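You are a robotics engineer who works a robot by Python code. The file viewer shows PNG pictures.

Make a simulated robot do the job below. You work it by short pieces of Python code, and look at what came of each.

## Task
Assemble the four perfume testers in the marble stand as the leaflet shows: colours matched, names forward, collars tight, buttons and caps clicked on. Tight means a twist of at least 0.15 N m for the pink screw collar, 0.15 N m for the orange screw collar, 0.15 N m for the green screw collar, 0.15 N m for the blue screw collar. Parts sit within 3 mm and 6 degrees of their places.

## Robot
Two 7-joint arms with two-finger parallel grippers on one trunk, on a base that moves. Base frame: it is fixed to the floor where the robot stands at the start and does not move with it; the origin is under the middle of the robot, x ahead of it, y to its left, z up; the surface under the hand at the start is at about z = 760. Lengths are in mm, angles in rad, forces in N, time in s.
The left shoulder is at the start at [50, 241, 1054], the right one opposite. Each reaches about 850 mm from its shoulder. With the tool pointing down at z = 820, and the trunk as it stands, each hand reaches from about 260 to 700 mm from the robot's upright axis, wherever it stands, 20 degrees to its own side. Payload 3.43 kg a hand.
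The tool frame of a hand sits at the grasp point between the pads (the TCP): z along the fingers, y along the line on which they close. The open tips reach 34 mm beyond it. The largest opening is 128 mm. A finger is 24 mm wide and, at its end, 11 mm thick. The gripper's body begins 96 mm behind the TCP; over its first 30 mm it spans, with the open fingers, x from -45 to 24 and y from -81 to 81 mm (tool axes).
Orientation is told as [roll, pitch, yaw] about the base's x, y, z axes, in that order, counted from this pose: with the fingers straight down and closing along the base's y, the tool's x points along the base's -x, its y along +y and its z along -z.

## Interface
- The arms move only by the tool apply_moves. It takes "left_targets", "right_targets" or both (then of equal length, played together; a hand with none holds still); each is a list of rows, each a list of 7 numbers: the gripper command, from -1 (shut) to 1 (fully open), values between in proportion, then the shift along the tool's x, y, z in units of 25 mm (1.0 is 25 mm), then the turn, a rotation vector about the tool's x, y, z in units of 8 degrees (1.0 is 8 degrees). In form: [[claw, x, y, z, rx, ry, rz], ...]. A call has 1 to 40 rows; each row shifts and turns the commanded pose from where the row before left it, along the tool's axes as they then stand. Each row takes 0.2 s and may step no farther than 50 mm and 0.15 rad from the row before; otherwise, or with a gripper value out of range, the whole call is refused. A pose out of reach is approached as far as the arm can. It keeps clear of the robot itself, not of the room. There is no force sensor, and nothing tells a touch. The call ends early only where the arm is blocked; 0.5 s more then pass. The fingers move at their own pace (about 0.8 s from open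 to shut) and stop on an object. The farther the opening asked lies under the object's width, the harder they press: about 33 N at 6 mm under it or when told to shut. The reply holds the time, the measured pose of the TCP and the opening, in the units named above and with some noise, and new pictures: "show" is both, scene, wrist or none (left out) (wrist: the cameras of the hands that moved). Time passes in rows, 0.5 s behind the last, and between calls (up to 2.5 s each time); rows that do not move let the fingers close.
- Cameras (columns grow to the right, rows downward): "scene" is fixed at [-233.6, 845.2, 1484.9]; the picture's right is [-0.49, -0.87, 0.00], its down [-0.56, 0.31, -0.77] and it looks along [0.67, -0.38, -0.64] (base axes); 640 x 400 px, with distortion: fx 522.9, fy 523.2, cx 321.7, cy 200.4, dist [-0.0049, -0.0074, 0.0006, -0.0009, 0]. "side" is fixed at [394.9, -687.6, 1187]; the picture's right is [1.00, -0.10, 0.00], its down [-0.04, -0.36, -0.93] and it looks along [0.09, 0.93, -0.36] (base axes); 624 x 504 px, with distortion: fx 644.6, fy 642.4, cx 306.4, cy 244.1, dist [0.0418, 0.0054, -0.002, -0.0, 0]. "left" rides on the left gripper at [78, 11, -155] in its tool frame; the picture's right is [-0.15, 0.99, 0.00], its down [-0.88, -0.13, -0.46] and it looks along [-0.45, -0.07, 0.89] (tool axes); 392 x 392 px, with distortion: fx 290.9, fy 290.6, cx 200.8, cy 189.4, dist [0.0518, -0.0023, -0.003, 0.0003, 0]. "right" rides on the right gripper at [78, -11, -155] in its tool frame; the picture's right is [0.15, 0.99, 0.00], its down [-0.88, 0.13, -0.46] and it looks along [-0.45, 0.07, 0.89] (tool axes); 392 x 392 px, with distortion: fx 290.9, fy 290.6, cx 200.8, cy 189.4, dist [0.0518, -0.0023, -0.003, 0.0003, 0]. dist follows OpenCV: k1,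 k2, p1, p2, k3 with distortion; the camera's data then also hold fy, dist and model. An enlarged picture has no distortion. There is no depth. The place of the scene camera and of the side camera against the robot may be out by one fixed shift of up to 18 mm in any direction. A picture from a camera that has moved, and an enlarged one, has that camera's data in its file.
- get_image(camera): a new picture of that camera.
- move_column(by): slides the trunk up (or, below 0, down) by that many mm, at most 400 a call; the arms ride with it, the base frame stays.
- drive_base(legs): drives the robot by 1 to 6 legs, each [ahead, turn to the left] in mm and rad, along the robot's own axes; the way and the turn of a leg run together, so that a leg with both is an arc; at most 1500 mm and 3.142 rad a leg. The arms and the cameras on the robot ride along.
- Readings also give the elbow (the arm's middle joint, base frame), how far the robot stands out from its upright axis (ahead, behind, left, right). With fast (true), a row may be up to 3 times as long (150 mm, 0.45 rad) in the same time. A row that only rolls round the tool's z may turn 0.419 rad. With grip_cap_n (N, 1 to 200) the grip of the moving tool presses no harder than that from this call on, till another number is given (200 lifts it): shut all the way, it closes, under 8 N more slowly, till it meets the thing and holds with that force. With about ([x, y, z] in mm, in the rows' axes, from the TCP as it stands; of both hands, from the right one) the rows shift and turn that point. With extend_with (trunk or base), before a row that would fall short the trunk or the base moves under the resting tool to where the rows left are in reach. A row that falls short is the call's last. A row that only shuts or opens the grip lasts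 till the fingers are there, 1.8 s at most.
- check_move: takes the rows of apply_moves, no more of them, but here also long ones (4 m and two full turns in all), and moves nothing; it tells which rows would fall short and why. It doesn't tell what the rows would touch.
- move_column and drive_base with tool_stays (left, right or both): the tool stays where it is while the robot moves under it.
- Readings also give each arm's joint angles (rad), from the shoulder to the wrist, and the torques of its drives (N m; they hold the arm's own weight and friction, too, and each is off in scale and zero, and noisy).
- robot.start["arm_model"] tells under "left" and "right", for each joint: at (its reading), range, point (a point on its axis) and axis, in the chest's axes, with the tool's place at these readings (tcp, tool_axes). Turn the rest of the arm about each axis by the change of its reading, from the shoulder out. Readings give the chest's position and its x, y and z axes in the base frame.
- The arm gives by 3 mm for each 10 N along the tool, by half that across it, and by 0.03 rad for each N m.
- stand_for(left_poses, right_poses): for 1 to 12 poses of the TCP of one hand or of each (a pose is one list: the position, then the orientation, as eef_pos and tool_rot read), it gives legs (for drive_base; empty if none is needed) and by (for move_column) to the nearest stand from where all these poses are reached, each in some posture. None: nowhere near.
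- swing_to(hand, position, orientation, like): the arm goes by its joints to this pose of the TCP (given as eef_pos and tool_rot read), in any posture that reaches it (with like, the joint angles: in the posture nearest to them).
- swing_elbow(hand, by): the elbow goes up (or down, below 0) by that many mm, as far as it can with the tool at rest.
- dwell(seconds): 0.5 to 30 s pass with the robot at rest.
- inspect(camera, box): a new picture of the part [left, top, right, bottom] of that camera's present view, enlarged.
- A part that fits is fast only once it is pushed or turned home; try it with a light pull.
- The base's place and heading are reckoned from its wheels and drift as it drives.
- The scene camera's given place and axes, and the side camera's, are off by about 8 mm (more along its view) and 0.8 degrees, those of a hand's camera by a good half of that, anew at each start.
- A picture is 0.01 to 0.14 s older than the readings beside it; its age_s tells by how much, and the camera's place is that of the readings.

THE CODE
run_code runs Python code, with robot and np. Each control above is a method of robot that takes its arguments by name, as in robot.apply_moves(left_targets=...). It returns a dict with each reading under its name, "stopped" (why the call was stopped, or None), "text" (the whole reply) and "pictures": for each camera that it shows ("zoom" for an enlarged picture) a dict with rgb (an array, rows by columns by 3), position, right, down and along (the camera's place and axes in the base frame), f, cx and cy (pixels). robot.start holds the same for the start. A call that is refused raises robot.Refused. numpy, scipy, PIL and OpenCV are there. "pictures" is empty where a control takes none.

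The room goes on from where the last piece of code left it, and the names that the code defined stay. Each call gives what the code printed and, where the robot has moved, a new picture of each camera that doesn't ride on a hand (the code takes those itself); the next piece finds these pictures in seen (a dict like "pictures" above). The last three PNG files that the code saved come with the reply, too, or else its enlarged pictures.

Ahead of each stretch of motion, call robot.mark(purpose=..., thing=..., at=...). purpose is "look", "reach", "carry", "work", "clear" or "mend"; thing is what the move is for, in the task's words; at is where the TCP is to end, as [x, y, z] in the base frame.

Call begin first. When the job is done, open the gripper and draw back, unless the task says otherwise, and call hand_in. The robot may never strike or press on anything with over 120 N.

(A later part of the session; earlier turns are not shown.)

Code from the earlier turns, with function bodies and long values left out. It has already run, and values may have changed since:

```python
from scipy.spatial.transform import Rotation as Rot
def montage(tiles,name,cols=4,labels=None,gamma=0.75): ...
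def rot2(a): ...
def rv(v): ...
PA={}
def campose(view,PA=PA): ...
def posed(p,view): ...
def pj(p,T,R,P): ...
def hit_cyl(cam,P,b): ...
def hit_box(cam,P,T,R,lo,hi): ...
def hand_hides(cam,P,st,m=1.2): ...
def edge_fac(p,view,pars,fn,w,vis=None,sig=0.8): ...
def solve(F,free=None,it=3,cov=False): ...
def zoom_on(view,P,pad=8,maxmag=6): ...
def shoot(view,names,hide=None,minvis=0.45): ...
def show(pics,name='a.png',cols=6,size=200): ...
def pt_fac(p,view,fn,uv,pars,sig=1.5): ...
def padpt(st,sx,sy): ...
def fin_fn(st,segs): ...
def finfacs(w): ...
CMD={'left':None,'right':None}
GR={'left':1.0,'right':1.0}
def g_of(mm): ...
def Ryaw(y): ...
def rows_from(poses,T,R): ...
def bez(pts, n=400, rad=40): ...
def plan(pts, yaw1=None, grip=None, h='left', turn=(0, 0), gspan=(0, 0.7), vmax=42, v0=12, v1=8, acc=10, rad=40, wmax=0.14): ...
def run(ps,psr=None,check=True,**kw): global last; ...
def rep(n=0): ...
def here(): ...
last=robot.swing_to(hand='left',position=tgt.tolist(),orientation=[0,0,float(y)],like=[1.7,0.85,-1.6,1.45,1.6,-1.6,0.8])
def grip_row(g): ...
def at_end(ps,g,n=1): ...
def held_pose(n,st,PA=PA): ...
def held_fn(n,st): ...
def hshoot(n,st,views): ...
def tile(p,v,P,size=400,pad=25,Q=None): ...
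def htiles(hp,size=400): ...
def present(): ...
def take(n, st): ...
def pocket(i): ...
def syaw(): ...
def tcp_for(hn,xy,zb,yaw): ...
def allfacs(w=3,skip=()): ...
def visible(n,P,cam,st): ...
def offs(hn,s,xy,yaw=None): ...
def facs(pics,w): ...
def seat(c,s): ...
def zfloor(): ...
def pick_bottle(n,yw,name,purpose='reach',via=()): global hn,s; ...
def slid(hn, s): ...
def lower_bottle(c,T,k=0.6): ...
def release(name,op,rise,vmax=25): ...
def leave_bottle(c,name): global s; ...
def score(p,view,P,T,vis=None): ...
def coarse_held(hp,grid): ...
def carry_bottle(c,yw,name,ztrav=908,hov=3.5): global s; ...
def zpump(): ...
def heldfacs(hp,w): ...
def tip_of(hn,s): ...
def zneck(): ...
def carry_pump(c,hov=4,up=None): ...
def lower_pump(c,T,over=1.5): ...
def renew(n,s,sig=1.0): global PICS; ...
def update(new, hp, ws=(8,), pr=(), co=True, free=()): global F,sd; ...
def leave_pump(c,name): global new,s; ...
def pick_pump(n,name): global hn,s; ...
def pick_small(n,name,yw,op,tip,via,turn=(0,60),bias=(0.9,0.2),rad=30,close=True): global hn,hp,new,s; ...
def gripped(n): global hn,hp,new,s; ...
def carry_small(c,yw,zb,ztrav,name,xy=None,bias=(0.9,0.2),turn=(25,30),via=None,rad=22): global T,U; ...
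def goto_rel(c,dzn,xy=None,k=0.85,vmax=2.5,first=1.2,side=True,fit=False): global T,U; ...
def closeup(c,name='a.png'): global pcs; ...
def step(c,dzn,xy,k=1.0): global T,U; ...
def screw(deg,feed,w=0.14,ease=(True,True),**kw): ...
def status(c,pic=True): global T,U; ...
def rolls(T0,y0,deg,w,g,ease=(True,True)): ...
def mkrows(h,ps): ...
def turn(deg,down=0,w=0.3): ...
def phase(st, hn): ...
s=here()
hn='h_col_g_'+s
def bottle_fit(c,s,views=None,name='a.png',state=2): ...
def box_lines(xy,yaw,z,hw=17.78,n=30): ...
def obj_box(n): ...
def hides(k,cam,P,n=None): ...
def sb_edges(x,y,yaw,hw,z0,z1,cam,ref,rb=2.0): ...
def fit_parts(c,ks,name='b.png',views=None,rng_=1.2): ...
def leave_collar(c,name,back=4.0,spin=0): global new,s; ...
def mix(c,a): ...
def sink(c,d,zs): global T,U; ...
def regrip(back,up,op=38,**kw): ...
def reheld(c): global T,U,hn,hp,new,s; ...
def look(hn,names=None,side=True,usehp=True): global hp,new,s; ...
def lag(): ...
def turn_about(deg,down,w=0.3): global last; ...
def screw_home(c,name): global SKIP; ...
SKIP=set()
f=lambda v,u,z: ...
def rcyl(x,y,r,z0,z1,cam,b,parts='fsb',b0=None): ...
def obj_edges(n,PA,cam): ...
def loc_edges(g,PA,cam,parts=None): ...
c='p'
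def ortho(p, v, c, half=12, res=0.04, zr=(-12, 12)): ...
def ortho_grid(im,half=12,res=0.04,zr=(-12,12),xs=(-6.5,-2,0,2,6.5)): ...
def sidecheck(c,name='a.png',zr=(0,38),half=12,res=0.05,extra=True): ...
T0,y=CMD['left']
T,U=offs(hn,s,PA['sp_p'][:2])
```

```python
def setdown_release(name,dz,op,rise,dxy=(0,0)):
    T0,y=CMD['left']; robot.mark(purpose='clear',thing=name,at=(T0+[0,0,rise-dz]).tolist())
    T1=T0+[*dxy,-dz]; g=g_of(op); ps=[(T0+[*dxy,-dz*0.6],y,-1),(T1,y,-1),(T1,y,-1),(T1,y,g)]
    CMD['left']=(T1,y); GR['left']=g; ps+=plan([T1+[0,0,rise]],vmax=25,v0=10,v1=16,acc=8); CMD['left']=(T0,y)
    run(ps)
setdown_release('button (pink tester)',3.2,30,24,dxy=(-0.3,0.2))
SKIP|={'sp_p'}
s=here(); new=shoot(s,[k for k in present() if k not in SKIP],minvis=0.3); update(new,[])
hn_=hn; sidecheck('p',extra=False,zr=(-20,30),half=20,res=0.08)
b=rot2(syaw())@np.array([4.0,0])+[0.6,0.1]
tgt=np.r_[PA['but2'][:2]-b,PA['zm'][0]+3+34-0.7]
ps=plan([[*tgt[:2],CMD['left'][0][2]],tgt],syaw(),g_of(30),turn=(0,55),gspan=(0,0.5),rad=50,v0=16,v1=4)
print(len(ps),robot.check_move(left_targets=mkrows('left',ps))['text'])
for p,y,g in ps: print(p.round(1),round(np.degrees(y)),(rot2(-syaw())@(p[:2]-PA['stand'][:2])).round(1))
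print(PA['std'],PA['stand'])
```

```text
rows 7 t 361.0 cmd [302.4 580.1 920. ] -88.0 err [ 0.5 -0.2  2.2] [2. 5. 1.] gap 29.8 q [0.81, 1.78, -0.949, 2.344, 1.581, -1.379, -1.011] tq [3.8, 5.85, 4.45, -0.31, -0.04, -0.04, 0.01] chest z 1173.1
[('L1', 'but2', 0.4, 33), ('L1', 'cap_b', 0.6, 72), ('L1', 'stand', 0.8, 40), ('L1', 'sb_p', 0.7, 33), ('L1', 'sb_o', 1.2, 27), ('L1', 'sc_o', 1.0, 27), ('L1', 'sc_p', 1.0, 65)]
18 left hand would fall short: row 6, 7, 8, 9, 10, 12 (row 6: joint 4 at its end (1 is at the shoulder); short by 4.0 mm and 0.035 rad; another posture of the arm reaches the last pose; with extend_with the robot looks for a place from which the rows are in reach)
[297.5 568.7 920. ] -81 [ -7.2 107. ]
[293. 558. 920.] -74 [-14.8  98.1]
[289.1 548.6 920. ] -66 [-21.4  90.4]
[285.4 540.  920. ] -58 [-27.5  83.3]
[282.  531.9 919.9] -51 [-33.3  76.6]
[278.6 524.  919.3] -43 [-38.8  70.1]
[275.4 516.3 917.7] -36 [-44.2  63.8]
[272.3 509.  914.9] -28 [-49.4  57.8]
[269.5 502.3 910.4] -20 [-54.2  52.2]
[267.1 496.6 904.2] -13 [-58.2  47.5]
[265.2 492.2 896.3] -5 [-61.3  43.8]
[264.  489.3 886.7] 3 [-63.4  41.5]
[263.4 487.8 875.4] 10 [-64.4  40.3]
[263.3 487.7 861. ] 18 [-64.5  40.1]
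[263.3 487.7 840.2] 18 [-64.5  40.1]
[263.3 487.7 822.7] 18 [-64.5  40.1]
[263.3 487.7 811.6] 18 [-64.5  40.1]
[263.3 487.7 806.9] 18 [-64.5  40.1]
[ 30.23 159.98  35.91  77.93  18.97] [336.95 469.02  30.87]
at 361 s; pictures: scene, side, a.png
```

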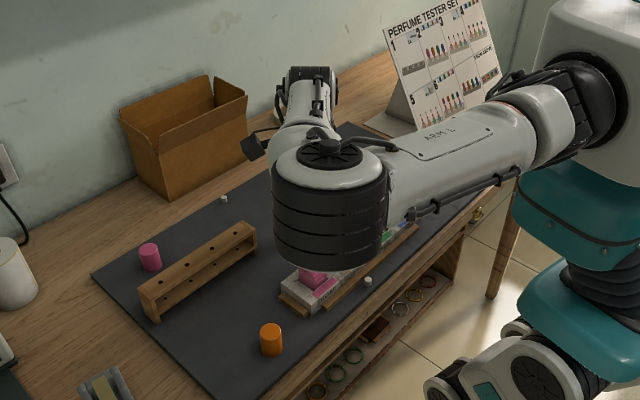

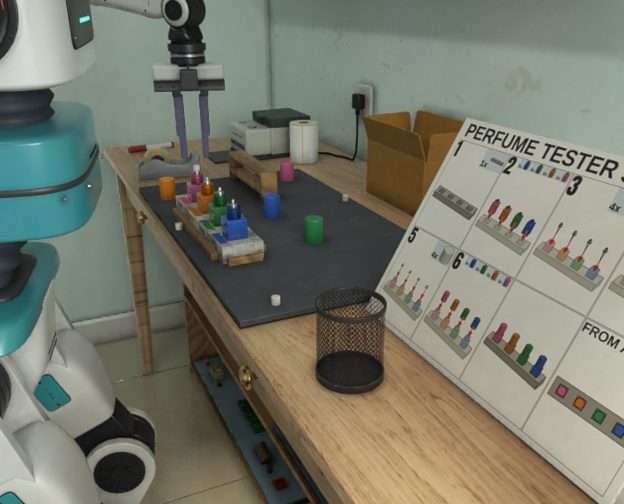

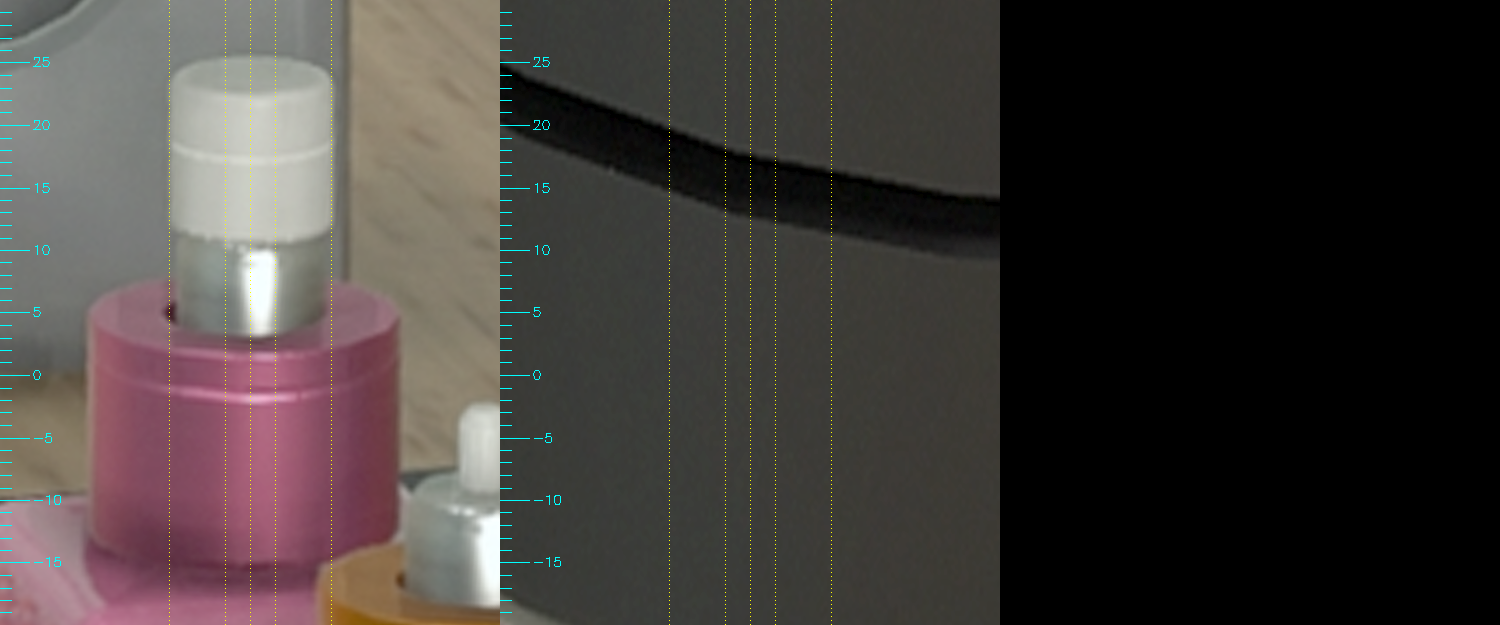

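```python
def vu(v,u,z): return np.r_[PA['stand'][:2]+rot2(syaw())@[v,u],z]
def tovu(p): return (rot2(-syaw())@(np.array(p[:2])-PA['stand'][:2]))
for via in ([vu(-50,100,920),np.r_[tgt[:2],868]],[vu(-55,105,915),np.r_[tgt[:2],860]],[vu(-40,90,920),np.r_[tgt[:2],875]]):
    ps=plan([*via,tgt],syaw(),g_of(30),turn=(0,50),gspan=(0,0.5),rad=35,v0=16,v1=4)
    print(len(ps),robot.check_move(left_targets=mkrows('left',ps))['text'])
via=[vu(-50,100,920),np.r_[tgt[:2],868]]
ps=plan([*via,tgt],syaw(),g_of(30),turn=(0,50),gspan=(0,0.5),rad=35,v0=16,v1=4)
C0=CMD['left']; CMD['left']=(tgt,syaw())
t2=np.r_[PA['sp_o'][:2]+[0,-4],zneck()+21.5+37]
p2=plan([np.r_[tgt[:2],872],vu(-26,37,909),t2+[0,0,2.5],t2],np.radians(92),-1,turn=(45,10),rad=14,v0=5,acc=6,v1=3); CMD['left']=C0
print(len(p2),robot.check_move(left_targets=mkrows('left',ps+p2))['text'])
for p,y,g in ps+p2: print(p.round(1),round(np.degrees(y)),tovu(p).round(1))
```

```text
17 left hand would fall short: row 6, 7, 8, 9, 10, 11, 12 (row 6: joint 4 at its end (1 is at the shoulder); short by 10.0 mm and 0.14 rad; another posture of the arm reaches the last pose; with extend_with the robot looks for a place from which the rows are in reach)
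17 left hand would fall short: row 6, 7, 8, 10, 11, 12, 13 (row 6: joint 4 at its end (1 is at the shoulder); short by 9.0 mm and 0.14 rad; another posture of the arm reaches the last pose; with extend_with the robot looks for a place from which the rows are in reach)
17 left hand would fall short: row 6, 7, 8, 9, 10, 11, 13 (row 6: joint 4 at its end (1 is at the shoulder); short by 5.0 mm and 0.07 rad; another posture of the arm reaches the last pose; with extend_with the robot looks for a place from which the rows are in reach)
15 left hand would fall short: row 6, 7, 8, 9, 10, 11, 12, 21 (row 6: joint 4 at its end (1 is at the shoulder); short by 10.0 mm and 0.14 rad; another posture of the arm reaches the last pose; with extend_with the robot looks for a place from which the rows are in reach)
[292.1 572.8 920. ] -81 [-11.2 112.5]
[282.9 566.  919.8] -73 [-22.  108.8]
[275.5 559.3 918.7] -65 [-31.1 104.7]
[269.8 552.5 916.5] -57 [-38.7 100. ]
[265.5 545.5 913.4] -49 [-44.8  94.6]
[262.6 538.6 909.4] -41 [-49.7  88.8]
[261.1 531.7 904.7] -33 [-53.2  82.8]
[260.7 525.  899.6] -25 [-55.6  76.5]
[261.1 518.4 894. ] -17 [-57.2  70.1]
[261.6 511.6 888.2] -9 [-58.8  63.5]
[262.1 504.9 881.3] -1 [-60.4  57. ]
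[262.5 498.6 872.7] 7 [-61.9  50.8]
[262.9 492.8 861.3] 15 [-63.3  45.2]
[263.3 488.3 843.2] 18 [-64.4  40.7]
[263.3 487.7 824.2] 18 [-64.5  40.1]
[263.3 487.7 812. ] 18 [-64.5  40.1]
[263.3 487.7 806.9] 18 [-64.5  40.1]
[263.3 487.7 812.5] 18 [-64.5  40.1]
[263.3 487.7 824.1] 18 [-64.5  40.1]
[263.3 487.7 841.1] 18 [-64.5  40.1]
[263.3 487.7 856.1] 20 [-64.5  40.1]
[264.5 487.9 867.1] 28 [-63.3  40. ]
[268.1 488.8 875.4] 36 [-59.6  39.7]
[273.2 490.  881.7] 44 [-54.4  39.3]
[278.7 491.2 887.2] 52 [-48.7  38.9]
[284.2 492.5 892.6] 60 [-43.1  38.4]
[289.8 493.8 898.1] 68 [-37.4  37.9]
[296.1 495.2 903.5] 76 [-30.9  37.4]
[304.5 497.1 907.7] 84 [-22.4  36.6]
[315.1 499.4 909. ] 91 [-11.6  35.6]
[322.5 501.  908.4] 92 [-4.  34.9]
[325.  501.6 906.6] 92 [-1.5 34.6]
at 361 s; pictures: scene, side
```

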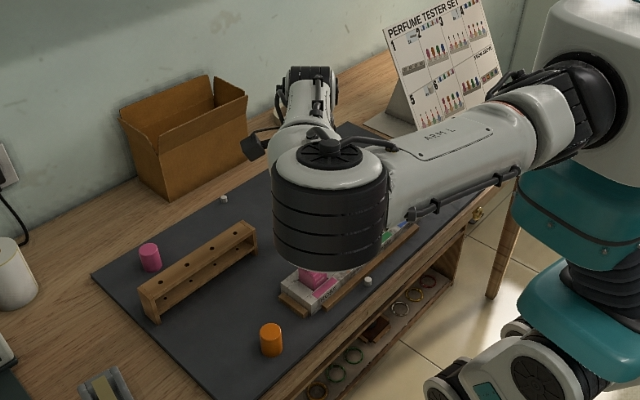

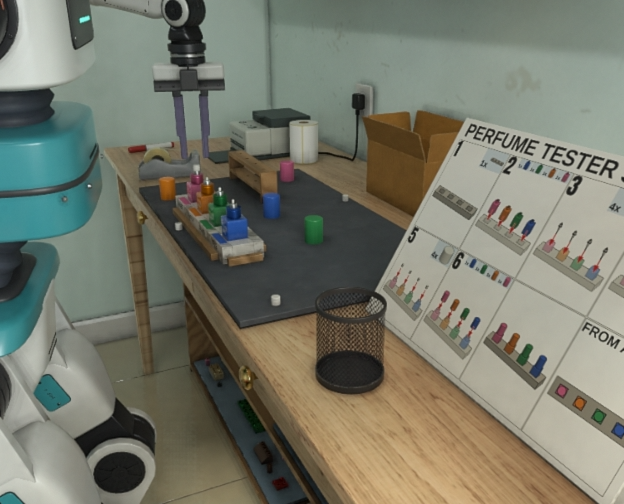

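```python
am=robot.start['arm_model']['left']
print(am if len(str(am))<3000 else str(am)[:3000])
print(last['text'])
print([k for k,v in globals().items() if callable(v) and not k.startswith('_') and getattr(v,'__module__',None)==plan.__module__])
```

```text
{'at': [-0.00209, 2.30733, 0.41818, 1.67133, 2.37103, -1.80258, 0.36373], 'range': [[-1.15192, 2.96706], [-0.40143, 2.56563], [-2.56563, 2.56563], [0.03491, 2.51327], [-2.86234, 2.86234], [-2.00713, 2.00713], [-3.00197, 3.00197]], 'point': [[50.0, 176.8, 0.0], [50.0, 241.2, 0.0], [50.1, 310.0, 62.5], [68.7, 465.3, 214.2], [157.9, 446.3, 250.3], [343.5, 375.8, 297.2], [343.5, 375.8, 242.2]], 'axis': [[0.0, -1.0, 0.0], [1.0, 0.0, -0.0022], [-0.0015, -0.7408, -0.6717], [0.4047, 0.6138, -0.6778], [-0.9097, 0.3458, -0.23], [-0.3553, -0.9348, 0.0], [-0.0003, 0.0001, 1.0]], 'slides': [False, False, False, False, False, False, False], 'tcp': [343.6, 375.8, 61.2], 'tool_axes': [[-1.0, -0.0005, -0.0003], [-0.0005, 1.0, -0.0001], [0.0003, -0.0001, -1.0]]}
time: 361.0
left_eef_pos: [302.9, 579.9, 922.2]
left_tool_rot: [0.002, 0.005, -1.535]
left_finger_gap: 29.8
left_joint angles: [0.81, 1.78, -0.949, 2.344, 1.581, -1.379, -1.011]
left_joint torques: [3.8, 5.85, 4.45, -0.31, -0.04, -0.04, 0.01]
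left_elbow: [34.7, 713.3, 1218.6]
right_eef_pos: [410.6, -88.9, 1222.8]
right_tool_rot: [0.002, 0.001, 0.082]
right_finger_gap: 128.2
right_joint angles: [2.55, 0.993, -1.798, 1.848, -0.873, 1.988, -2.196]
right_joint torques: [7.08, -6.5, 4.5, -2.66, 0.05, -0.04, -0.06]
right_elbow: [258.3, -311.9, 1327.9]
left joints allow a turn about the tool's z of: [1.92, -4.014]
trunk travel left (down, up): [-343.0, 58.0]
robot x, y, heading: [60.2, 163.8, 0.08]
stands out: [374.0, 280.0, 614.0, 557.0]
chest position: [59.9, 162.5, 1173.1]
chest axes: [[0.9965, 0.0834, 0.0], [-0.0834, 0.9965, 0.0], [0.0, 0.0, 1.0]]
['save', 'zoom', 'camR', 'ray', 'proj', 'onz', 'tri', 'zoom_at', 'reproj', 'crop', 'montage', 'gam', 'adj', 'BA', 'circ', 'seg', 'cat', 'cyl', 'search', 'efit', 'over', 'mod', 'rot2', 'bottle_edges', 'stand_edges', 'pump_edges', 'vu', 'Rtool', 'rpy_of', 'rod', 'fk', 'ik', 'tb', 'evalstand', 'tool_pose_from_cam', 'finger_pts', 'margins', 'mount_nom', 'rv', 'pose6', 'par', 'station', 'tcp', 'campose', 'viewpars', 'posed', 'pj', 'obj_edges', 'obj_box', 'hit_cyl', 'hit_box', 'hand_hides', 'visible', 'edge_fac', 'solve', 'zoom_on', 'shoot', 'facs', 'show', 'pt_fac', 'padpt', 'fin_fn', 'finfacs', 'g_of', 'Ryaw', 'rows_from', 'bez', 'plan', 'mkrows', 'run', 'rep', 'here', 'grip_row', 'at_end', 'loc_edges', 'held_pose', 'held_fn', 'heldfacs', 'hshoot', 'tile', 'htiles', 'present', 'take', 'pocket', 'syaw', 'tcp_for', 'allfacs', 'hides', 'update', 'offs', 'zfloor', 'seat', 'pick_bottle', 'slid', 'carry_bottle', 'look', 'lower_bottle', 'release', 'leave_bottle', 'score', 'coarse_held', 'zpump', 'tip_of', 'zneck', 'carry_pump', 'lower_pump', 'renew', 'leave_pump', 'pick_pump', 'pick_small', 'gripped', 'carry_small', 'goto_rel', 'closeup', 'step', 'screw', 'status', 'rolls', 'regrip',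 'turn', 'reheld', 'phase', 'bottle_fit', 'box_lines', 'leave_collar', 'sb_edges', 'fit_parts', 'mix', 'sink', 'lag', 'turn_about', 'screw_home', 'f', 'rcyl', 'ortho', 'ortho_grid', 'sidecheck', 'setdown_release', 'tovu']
at 361 s; pictures: none, as the robot has not moved
```

```python
SH=np.array([89.6,406.9,1173.1])
via=[vu(-27,52,918),vu(-46,42,862),np.r_[tgt[:2],824]]
ps=plan([*via,tgt],syaw(),g_of(30),turn=(0,100),gspan=(0,0.5),rad=14,v0=16,v1=4,vmax=22)
print(len(ps),robot.check_move(left_targets=mkrows('left',ps))['text'])
C0=CMD['left']; CMD['left']=(tgt,syaw())
t2=np.r_[PA['sp_o'][:2]+[0,-4],zneck()+21.5+37]
p2=plan([np.r_[tgt[:2],824],vu(-46,39,862),vu(-28,37,910),t2+[0,0,3.5],t2],np.radians(92),-1,turn=(55,6),rad=12,v0=5,acc=6,v1=3,vmax=22); CMD['left']=C0
print(len(p2),robot.check_move(left_targets=mkrows('left',ps+p2))['text'])
for p,y,g in ps+p2: print(p.round(1),round(np.degrees(y)),tovu(p).round(1),round(np.linalg.norm(p+[0,0,236]-SH)))
```

```text
20 left hand would fall short: row 16 (row 16: joint 4 at its end (1 is at the shoulder); short by 21.0 mm and 0.0 rad; another posture of the arm reaches the last pose; with extend_with the robot looks for a place from which the rows are in reach)
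16 left hand would fall short: row 16 (row 16: joint 4 at its end (1 is at the shoulder); short by 21.0 mm and 0.0 rad; another posture of the arm reaches the last pose; with extend_with the robot looks for a place from which the rows are in reach)
[301.5 571.4 919.7] -80 [ -2.7 108.3] 269
[300.8 564.4 919.5] -73 [ -5.5 101.9] 264
[300.2 558.3 919.4] -65 [-7.9 96.2] 260
[299.6 552.6 919.2] -57 [-10.2  90.9] 256
[299.1 547.1 919. ] -49 [-12.3  85.9] 253
[298.6 541.9 918.9] -42 [-14.4  81.1] 249
[298.  536.7 918.7] -34 [-16.5  76.3] 246
[297.5 531.4 918.6] -26 [-18.6  71.4] 243
[297.  526.1 918.4] -18 [-20.7  66.5] 240
[296.4 520.6 918. ] -10 [-23.   61.5] 237
[295.4 515.1 916.2] -3 [-25.5  56.6] 234
[294.  510.3 912.3] 5 [-28.3  52.4] 230
[292.2 507.1 905.8] 13 [-31.1  49.8] 228
[289.5 504.4 896.1] 18 [-34.4  48.1] 226
[284.9 499.6 878.8] 18 [-40.3  45. ] 224
[278.7 494.6 859. ] 18 [-47.7  42.1] 223
[270.4 490.7 839.8] 18 [-56.8  40.9] 222
[264.6 488.2 823.1] 18 [-63.1  40.3] 224
[263.3 487.7 811.8] 18 [-64.5  40.1] 229
[263.3 487.7 806.9] 18 [-64.5  40.1] 232
[263.3 487.7 812.1] 18 [-64.5  40.1] 229
[264.4 487.9 822.6] 18 [-63.4  40.1] 224
[269.7 489.3 837.5] 18 [-57.9  39.7] 222
[276.5 491.  851.8] 18 [-51.   39.3] 222
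[281.4 492.2 862.9] 21 [-45.9  38.9] 223
[284.6 492.9 871.1] 29 [-42.6  38.6] 223
[287.2 493.4 878.1] 36 [-40.   38.3] 224
[289.6 493.9 884.4] 44 [-37.6  38.1] 224
[291.8 494.3 890.5] 51 [-35.3  37.8] 225
[294.  494.8 896.4] 59 [-33.1  37.6] 226
[296.6 495.3 902.3] 67 [-30.5  37.3] 228
[301.1 496.2 907.3] 74 [-25.9  36.8] 231
[307.9 497.7 909.8] 82 [-19.   36.2] 238
[316.6 499.7 910. ] 89 [-10.1  35.4] 247
[323.3 501.2 908.9] 92 [-3.3 34.8] 254
[325.  501.6 906.6] 92 [-1.5 34.6] 256
at 361 s; pictures: scene, side
```

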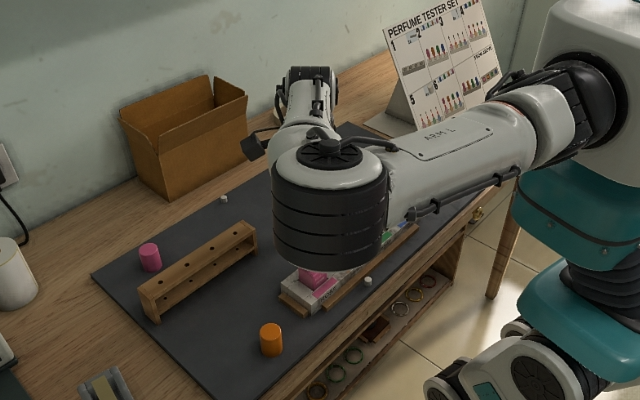

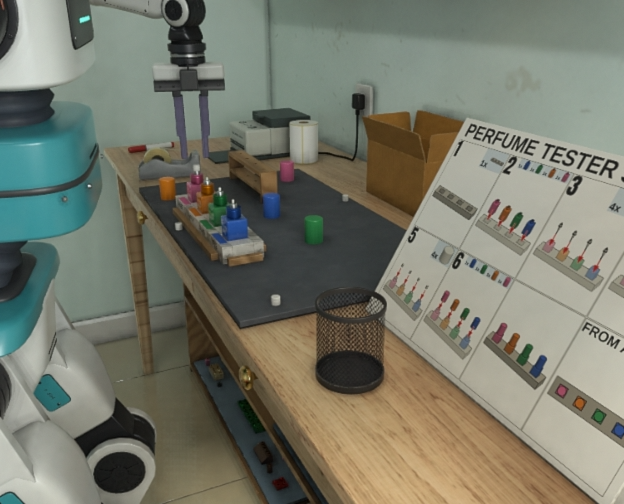

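```python
def lean(p):
    w=np.array(p)+[0,0,236]-SH; h=np.hypot(*w[:2]); k=np.sqrt(max(0,231**2-w[2]**2))-h
    if k<=0: return np.eye(3)
    return Rot.from_rotvec(np.cross([0,0,1.],np.r_[w[:2]/h,0])*k/236).as_matrix()
def mkrows(h,ps):
    T,y=CMD[h]; L=lean if h=='left' else (lambda p:np.eye(3))
    r=np.array(rows_from([(p,L(p)@Ryaw(yy),g) for p,yy,g in ps],T,L(T)@Ryaw(y))); r[np.abs(r)<1e-9]=0; return r.tolist()
via=[vu(-34,54,916),vu(-56,42,866),np.r_[tgt[:2],830]]
ps=plan([*via,tgt],syaw(),g_of(30),turn=(0,80),gspan=(0,0.5),rad=20,v0=16,v1=4,vmax=22,wmax=0.135)
rows=mkrows('left',ps); print(len(ps),robot.check_move(left_targets=rows)['text'],np.abs(np.linalg.norm(np.array(rows)[:,4:],axis=1)*np.radians(8)).max())
for p,y,g in ps: print(p.round(1),round(np.degrees(y)),tovu(p).round(1),round(np.linalg.norm(p+[0,0,236]-SH)),np.degrees(Rot.from_matrix(lean(p)).magnitude()).round(1))
```

```text
19 every row is in reach 0.13501929838798804
[300.3 570.1 919.4] -81 [ -4.2 107.4] 267 0.0
[298.6 561.8 918.9] -73 [ -8.3 100.1] 261 0.0
[297.2 554.5 918.5] -65 [-11.9  93.6] 255 0.0
[295.8 547.8 918.1] -58 [-15.3  87.6] 250 0.0
[294.5 541.4 917.8] -50 [-18.4  81.9] 246 0.0
[293.2 535.2 917.4] -42 [-21.5  76.3] 241 0.0
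[292.  529.1 917.1] -34 [-24.6  70.9] 237 0.0
[290.6 523.  916.2] -27 [-27.7  65.6] 233 0.0
[289.  517.3 914.1] -19 [-31.1  60.5] 229 0.5
[287.  512.  910.7] -11 [-34.5  56.1] 225 1.4
[284.8 507.6 905.8] -4 [-37.9  52.6] 222 2.2
[282.4 504.2 899.5] 4 [-41.3  50.1] 219 2.9
[279.7 501.3 891.7] 12 [-44.7  48.2] 217 3.4
[276.2 497.6 881.5] 18 [-49.2  45.7] 215 4.1
[270.8 492.6 863.7] 18 [-55.8  42.5] 213 4.5
[266.1 489.3 842.7] 18 [-61.4  40.8] 216 3.9
[263.8 487.9 824. ] 18 [-64.   40.3] 223 2.3
[263.3 487.7 812. ] 18 [-64.5  40.1] 229 0.6
[263.3 487.7 806.9] 18 [-64.5  40.1] 232 0.0
at 361 s; pictures: scene, side
```

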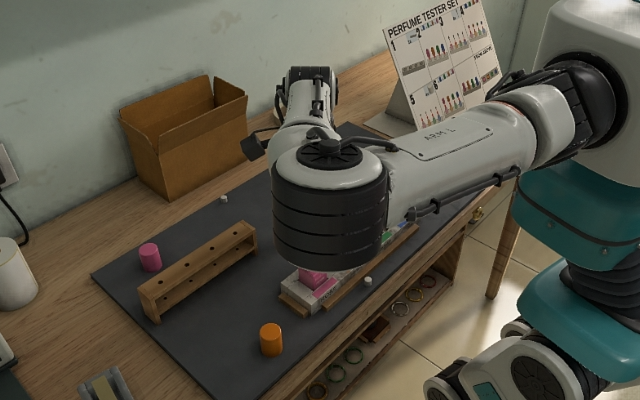

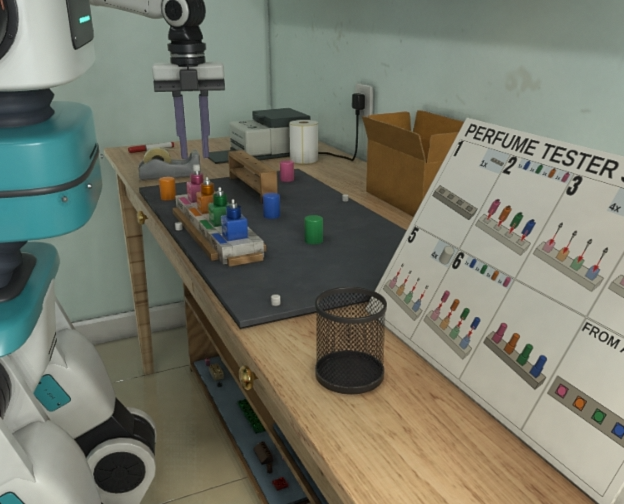

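```python
robot.mark(purpose='reach',thing='button (orange tester)',at=tgt.tolist())
run(at_end(ps,-1,4)); gripped('but2')
```

```text
rows 23 t 366.7 cmd [263.3 487.7 806.9] 17.7 err [0.9 0.6 1.8] [-1. -2.  3.] gap 11.7 q [0.497, 1.497, -1.112, 2.501, 1.019, -1.271, 1.299] tq [4.11, 6.74, 3.32, 2.64, 0.02, -0.03, -0.01] chest z 1173.1
[('L1', 'stand', 0.5, 29), ('L1', 'stand', 0.4, 24)]
in hand [  4.24  -1.06 -36.8 ]
[('L1', 'stand', 0.5, 29), ('L1', 'stand', 0.4, 24), ('L1', 'h_but2', 0.2, 18)]
h_but2 [  4.24  -0.04 -36.55   4.94  12.48  -0.  ] [ 0.19  0.09  0.53 15.02 12.22  1.  ]
at 367 s; pictures: scene, side, a.png
```

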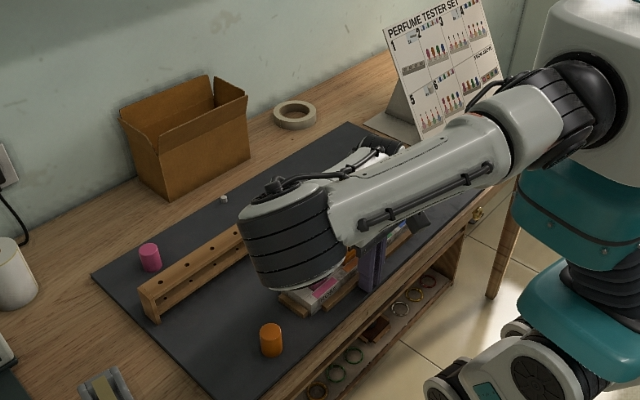

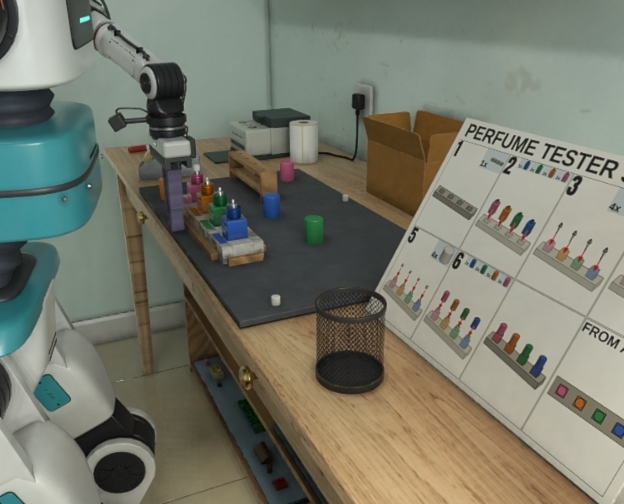

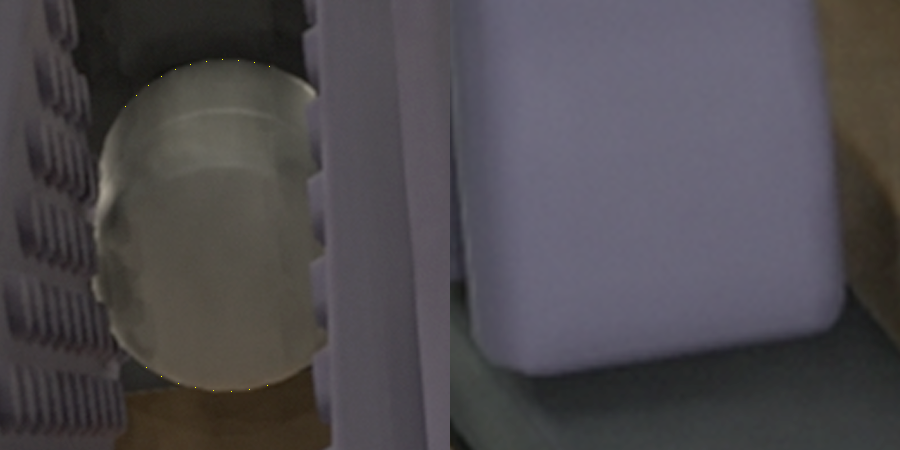

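```python
c='o'; yw=np.radians(92); xy=PA['sp_o'][:2].copy()
t2=tcp_for(hn,xy-[0.5,0.4],zneck()+20.7-0.7,yw); T0=CMD['left'][0]; u2=tovu(t2)[1]
p2=plan([np.r_[T0[:2],832],vu(-56,39,868),vu(-36,37,913),t2+[0,0,10],t2],yw,-1,turn=(55,10),rad=14,v0=5,acc=6,v1=3,vmax=22,wmax=0.135)
for p,y,g in p2: print(p.round(1),round(np.degrees(y)),tovu(p).round(1),round(p[2]-36.6-zneck(),1))
robot.mark(purpose='carry',thing='button (orange tester)',at=t2.tolist())
run(p2); look(hn); T,U=offs(hn,s,xy); print(PA[hn],'above neck',T[2]-zneck()); sidecheck(c)
```

```text
[263.3 487.7 812.4] 18 [-64.5  40.1] -72.3
[263.5 487.7 823.9] 18 [-64.4  40.1] -60.8
[265.5 488.1 840.9] 18 [-62.3  39.8] -43.7
[269.2 488.7 857.1] 18 [-58.5  39.3] -27.6
[272.8 489.4 869.1] 23 [-54.9  38.9] -15.6
[276.1 490.1 877.8] 31 [-51.6  38.6] -6.8
[279.3 490.8 885.2] 38 [-48.3  38.2] 0.6
[282.3 491.4 892.1] 46 [-45.3  37.9] 7.4
[285.1 492.  898.7] 54 [-42.4  37.6] 14.0
[288.5 492.7 905. ] 61 [-39.   37.3] 20.3
[293.6 493.9 910.1] 69 [-33.8  36.8] 25.4
[300.6 495.4 913.1] 77 [-26.6  36.2] 28.4
[309.2 497.4 913.9] 84 [-17.8  35.5] 29.2
[319.4 499.7 913.1] 91 [-7.4 34.6] 28.4
[324.4 500.9 908. ] 92 [-2.3 34.2] 23.3
[324.6 500.9 904.6] 92 [-2.  34.1] 20.0
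rows 16 t 370.2 cmd [324.6 500.9 904.6] 92.0 err [-1.   0.3  1.2] [ 1.  0. -2.] gap 11.7 q [0.867, 1.445, -0.956, 2.412, 1.454, -1.576, 2.463] tq [5.37, 5.08, 4.4, 0.97, -0.06, 0.08, -0.05] chest z 1170.7
[('L1', 'cap_b', 0.3, 72), ('L1', 'stand', 0.7, 36), ('L1', 'stand', 0.5, 61), ('L1', 'sb_g', 0.9, 64), ('L1', 'sp_g', 0.7, 88), ('L1', 'sc_g', 1.0, 58), ('L1', 'h_but2', 0.4, 19), ('si', 'h_but2', 0.3, 13)]
bottom [324.54 506.07 868.88] offset (v,u) [-0.32  0.63] tilt mrad [ 3.3 10.2] yaw err deg None tcp-cmd [0.01 0.97 0.76]
[  4.21  -0.06 -36.5    2.74   8.92  -0.  ] above neck 20.802216316358
at 370 s; pictures: scene, side, a.png
```

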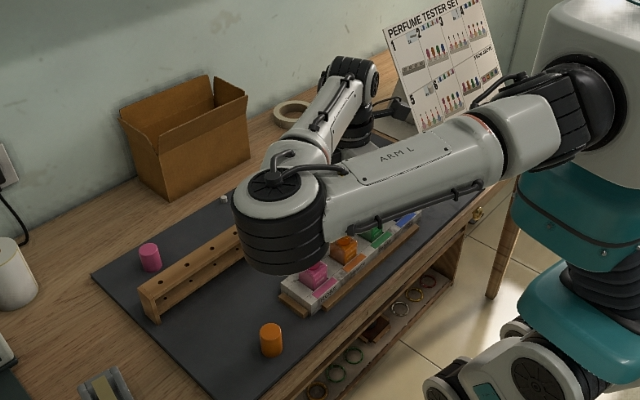

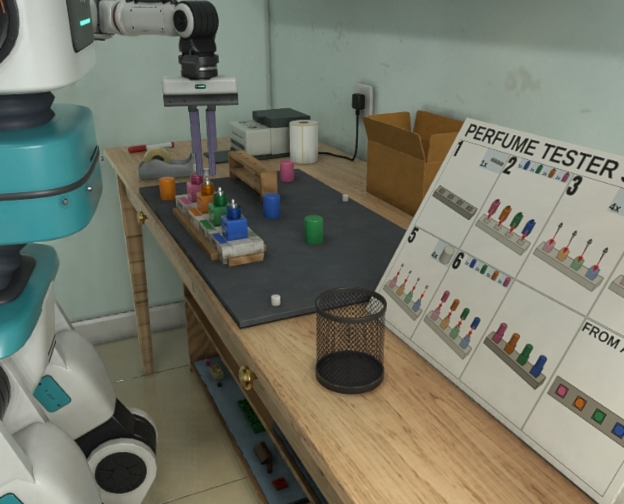

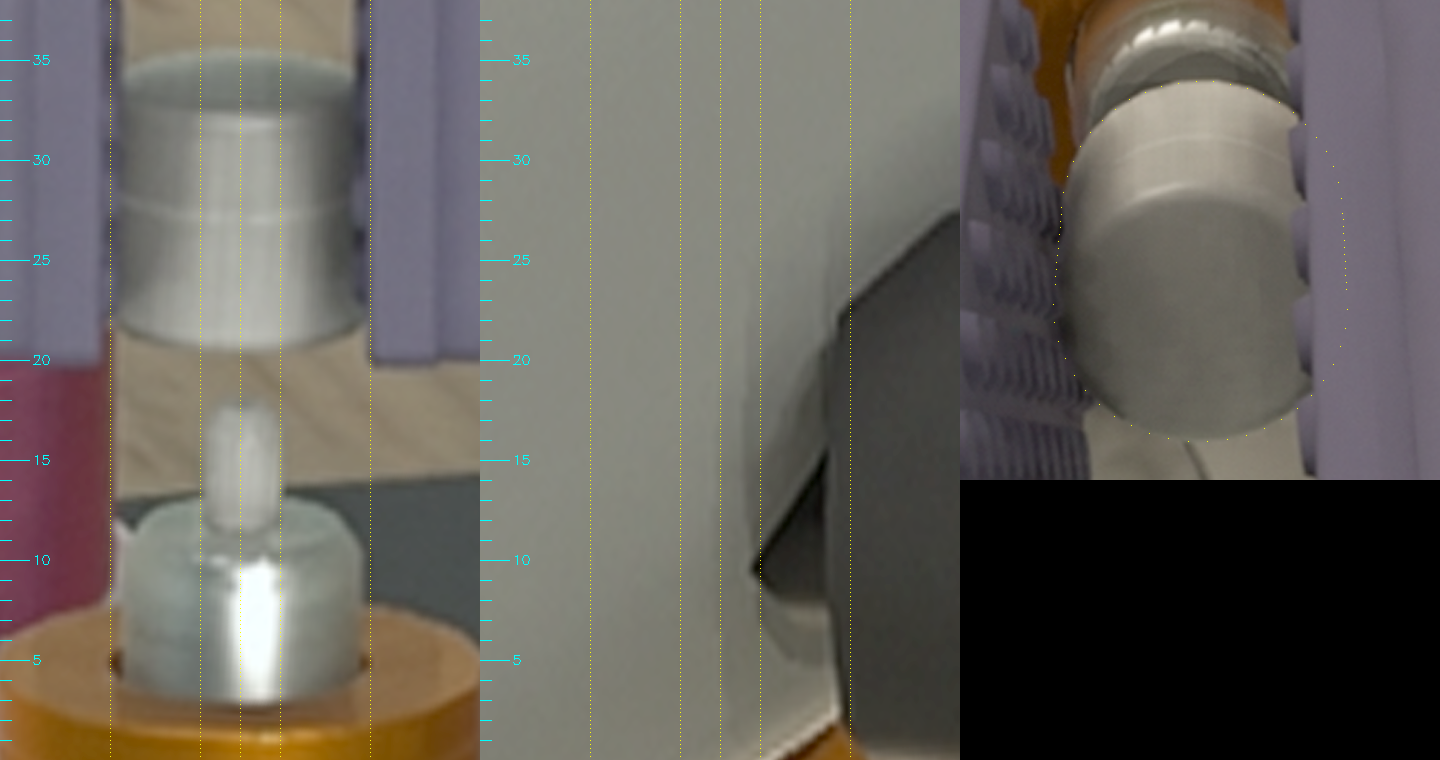

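```python
def dxy2vu(dx,dy): return rot2(-syaw())@np.array([dx,dy])
robot.mark(purpose='carry',thing='button (orange tester)',at=(CMD['left'][0]+[0.3,-0.3,-7.0]).tolist())
sink(c,dxy2vu(0.3,-0.3),[1.5,3.4,5.3,7.0]); print('lag',lag()); sidecheck(c)
```

```text
rows 4 t 371.3 cmd [324.9 500.6 897.6] 92.0 err [1.8 1.  0.6] [ 3.  2. -4.] gap 11.7 q [0.85, 1.44, -0.967, 2.409, 1.431, -1.559, 2.459] tq [5.46, 5.47, 4.26, 0.63, 0.04, 0.07, -0.06] chest z 1170.7
[('L1', 'cap_b', 0.3, 72), ('L1', 'stand', 0.6, 35), ('L1', 'stand', 0.5, 61), ('L1', 'sb_g', 1.0, 64), ('L1', 'sp_g', 1.5, 76), ('L1', 'sc_g', 0.8, 66)]
bottom [325.25 505.47 862.13] offset (v,u) [ 0.42 -0.31] tilt mrad [ 5.4 11.7] yaw err deg None tcp-cmd [0.49 0.73 1.01]
above neck 14.05
lag 0.21295978418488626
at 371 s; pictures: scene, side, a.png
```

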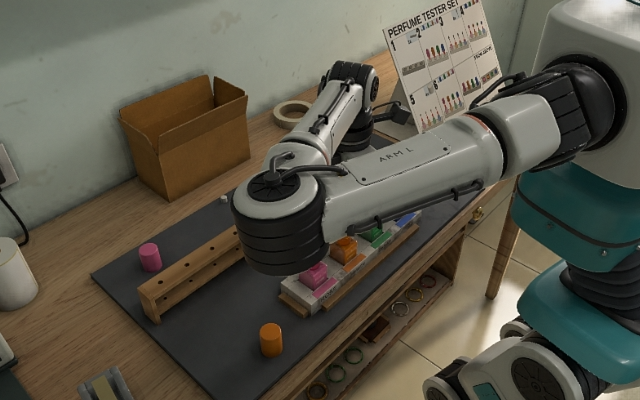

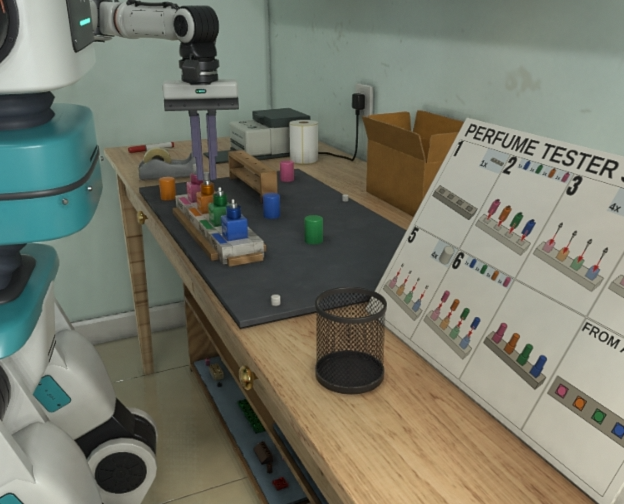

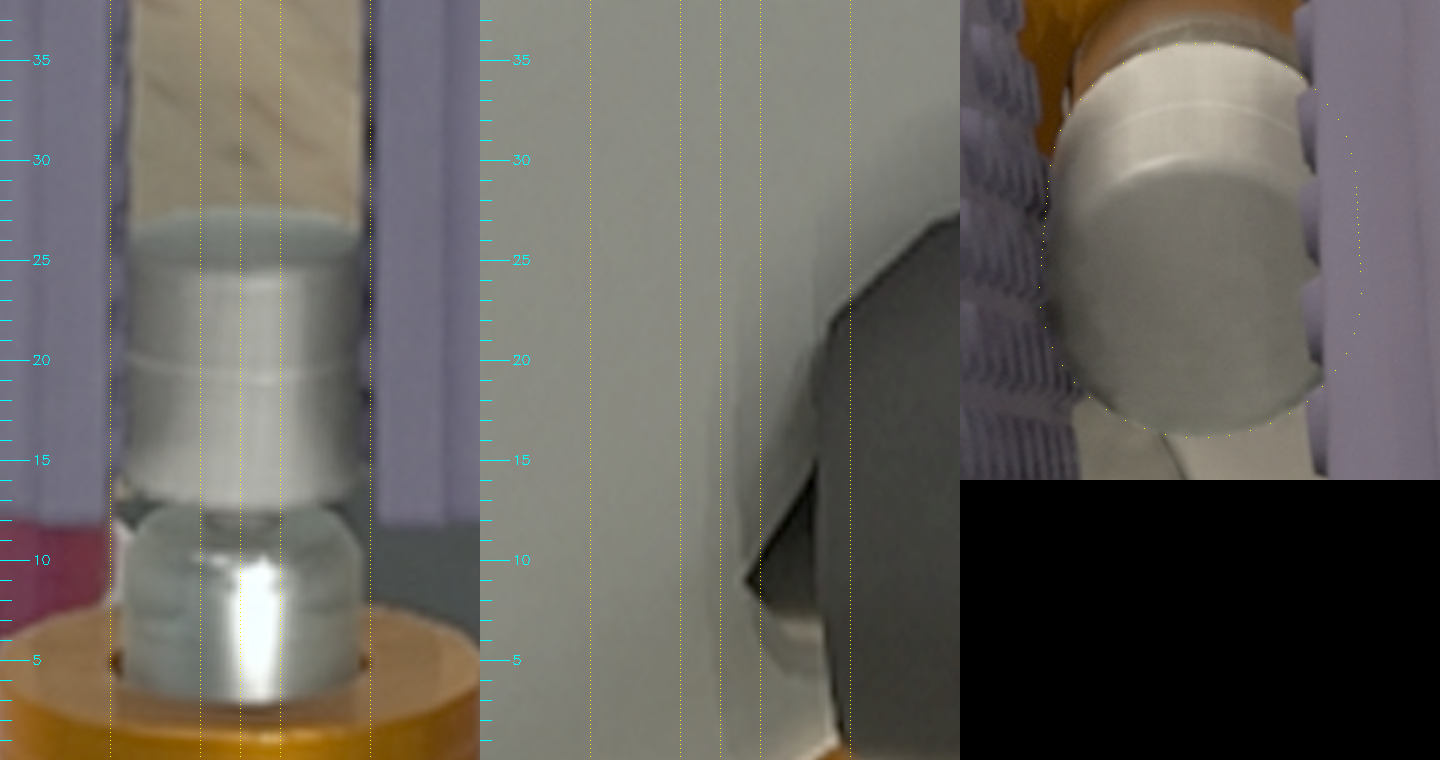

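```python
def press_pull(c,name,gap,over=5.3,lift=2.3,d=(0,0)):
    global T,U
    T0,y=CMD['left']; robot.mark(purpose='work',thing=name+': press home, light pull',at=(T0+[*d,lift-gap]).tolist())
    D=gap+over; zs=list(-np.linspace(0,D,int(np.ceil(D/2.1))+1)[1:])+[-D]+list(np.linspace(-D,lift-gap,4)[1:])
    run([(T0+[*d,z],y,-1) for z in zs])
    look(hn,usehp=False); T,U=offs(hn,s,PA['sp_'+c][:2]); print('above neck',T[2]-zneck(),'lag',lag())
press_pull(c,'button (orange tester)',2.2,d=(-0.15,0)); sidecheck(c)
```

```text
rows 8 t 373.2 cmd [324.8 500.6 897.7] 92.0 err [ 0.2  0.9 -0. ] [ 3.  2. -4.] gap 11.7 q [0.846, 1.44, -0.965, 2.409, 1.429, -1.559, 2.461] tq [6.39, 5.61, 4.59, 1.03, 0.1, -0.08, -0.02] chest z 1170.5
[('L1', 'cap_b', 0.4, 72), ('L1', 'stand', 0.6, 35), ('L1', 'stand', 0.5, 60), ('L1', 'sb_g', 0.9, 62), ('L1', 'sp_g', 0.7, 78), ('L1', 'sc_g', 1.0, 58)]
bottom [325.12 505.58 861.14] offset (v,u) [ 0.08 -0.02] tilt mrad [ 4.9 11.8] yaw err deg None tcp-cmd [ 0.49  0.84 -0.08]
above neck 13.05999460069836 lag -0.8785152349045575
at 373 s; pictures: scene, side, a.png
```

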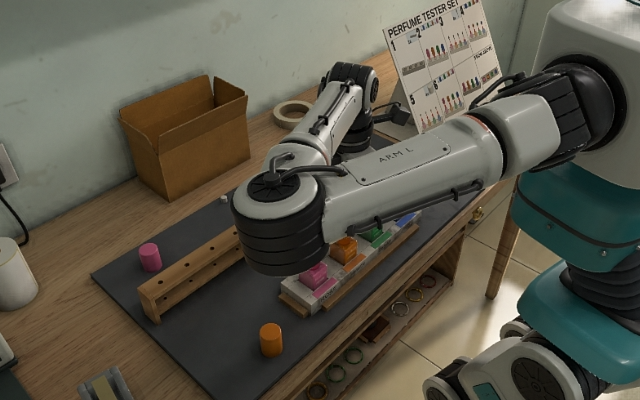

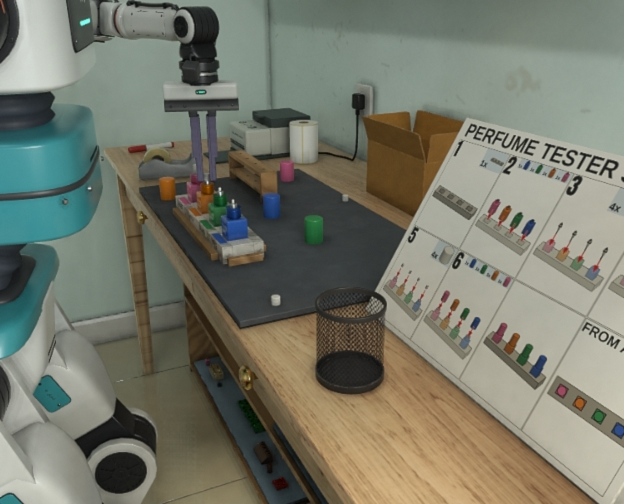

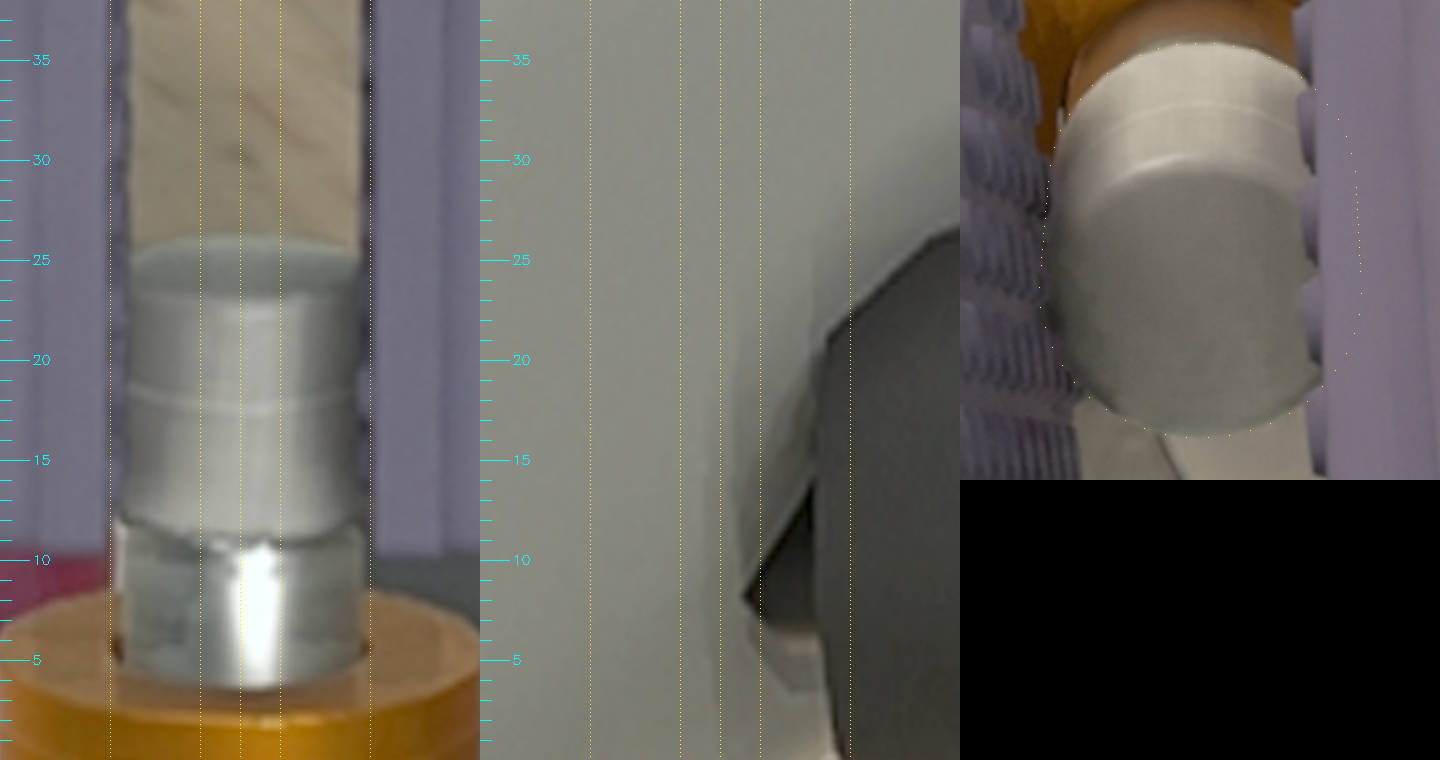

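```python
setdown_release('button (orange tester)',1.8,30,22,dxy=(0,0))
SKIP|={'sp_o'}
s=here(); sidecheck('o',name='b.png',extra=False,zr=(-20,30),half=20,res=0.08)
print(tovu(PA['but4']))
pick_small('but4','button (green tester)',np.radians(27),32,3.0,via=lambda t:[[*t[:2],895]],turn=(10,90),bias=(0.6,0.3),rad=60)
```

```text
rows 6 t 375.1 cmd [324.8 500.6 917.9] 92.0 err [-0.4  0.5  0.7] [ 1.  1. -4.] gap 29.7 q [0.887, 1.443, -0.925, 2.421, 1.494, -1.609, 2.466] tq [5.82, 4.39, 4.17, 0.24, 0.02, -0.03, -0.08] chest z 1170.7
[305.97  64.3 ]
rows 19 t 379.7 cmd [608.3 622.9 806.9] 27.0 err [0.3 0.1 0.8] [-1.  5.  1.] gap 11.8 q [1.143, 0.661, -1.072, 0.806, 1.178, -1.499, 0.463] tq [16.1, 2.29, 3.61, 2.05, 0.06, 0.0, -0.01] chest z 1171.0
[]
in hand [  0.08   0.11 -36.34]
[('L1', 'h_but4', 0.3, 20)]
h_but4 [  0.18  -0.12 -36.19   3.84   2.29   0.  ] [ 0.18  0.09  0.53 14.2  11.29  1.  ]
at 380 s; pictures: scene, side, b.png, a.png
```

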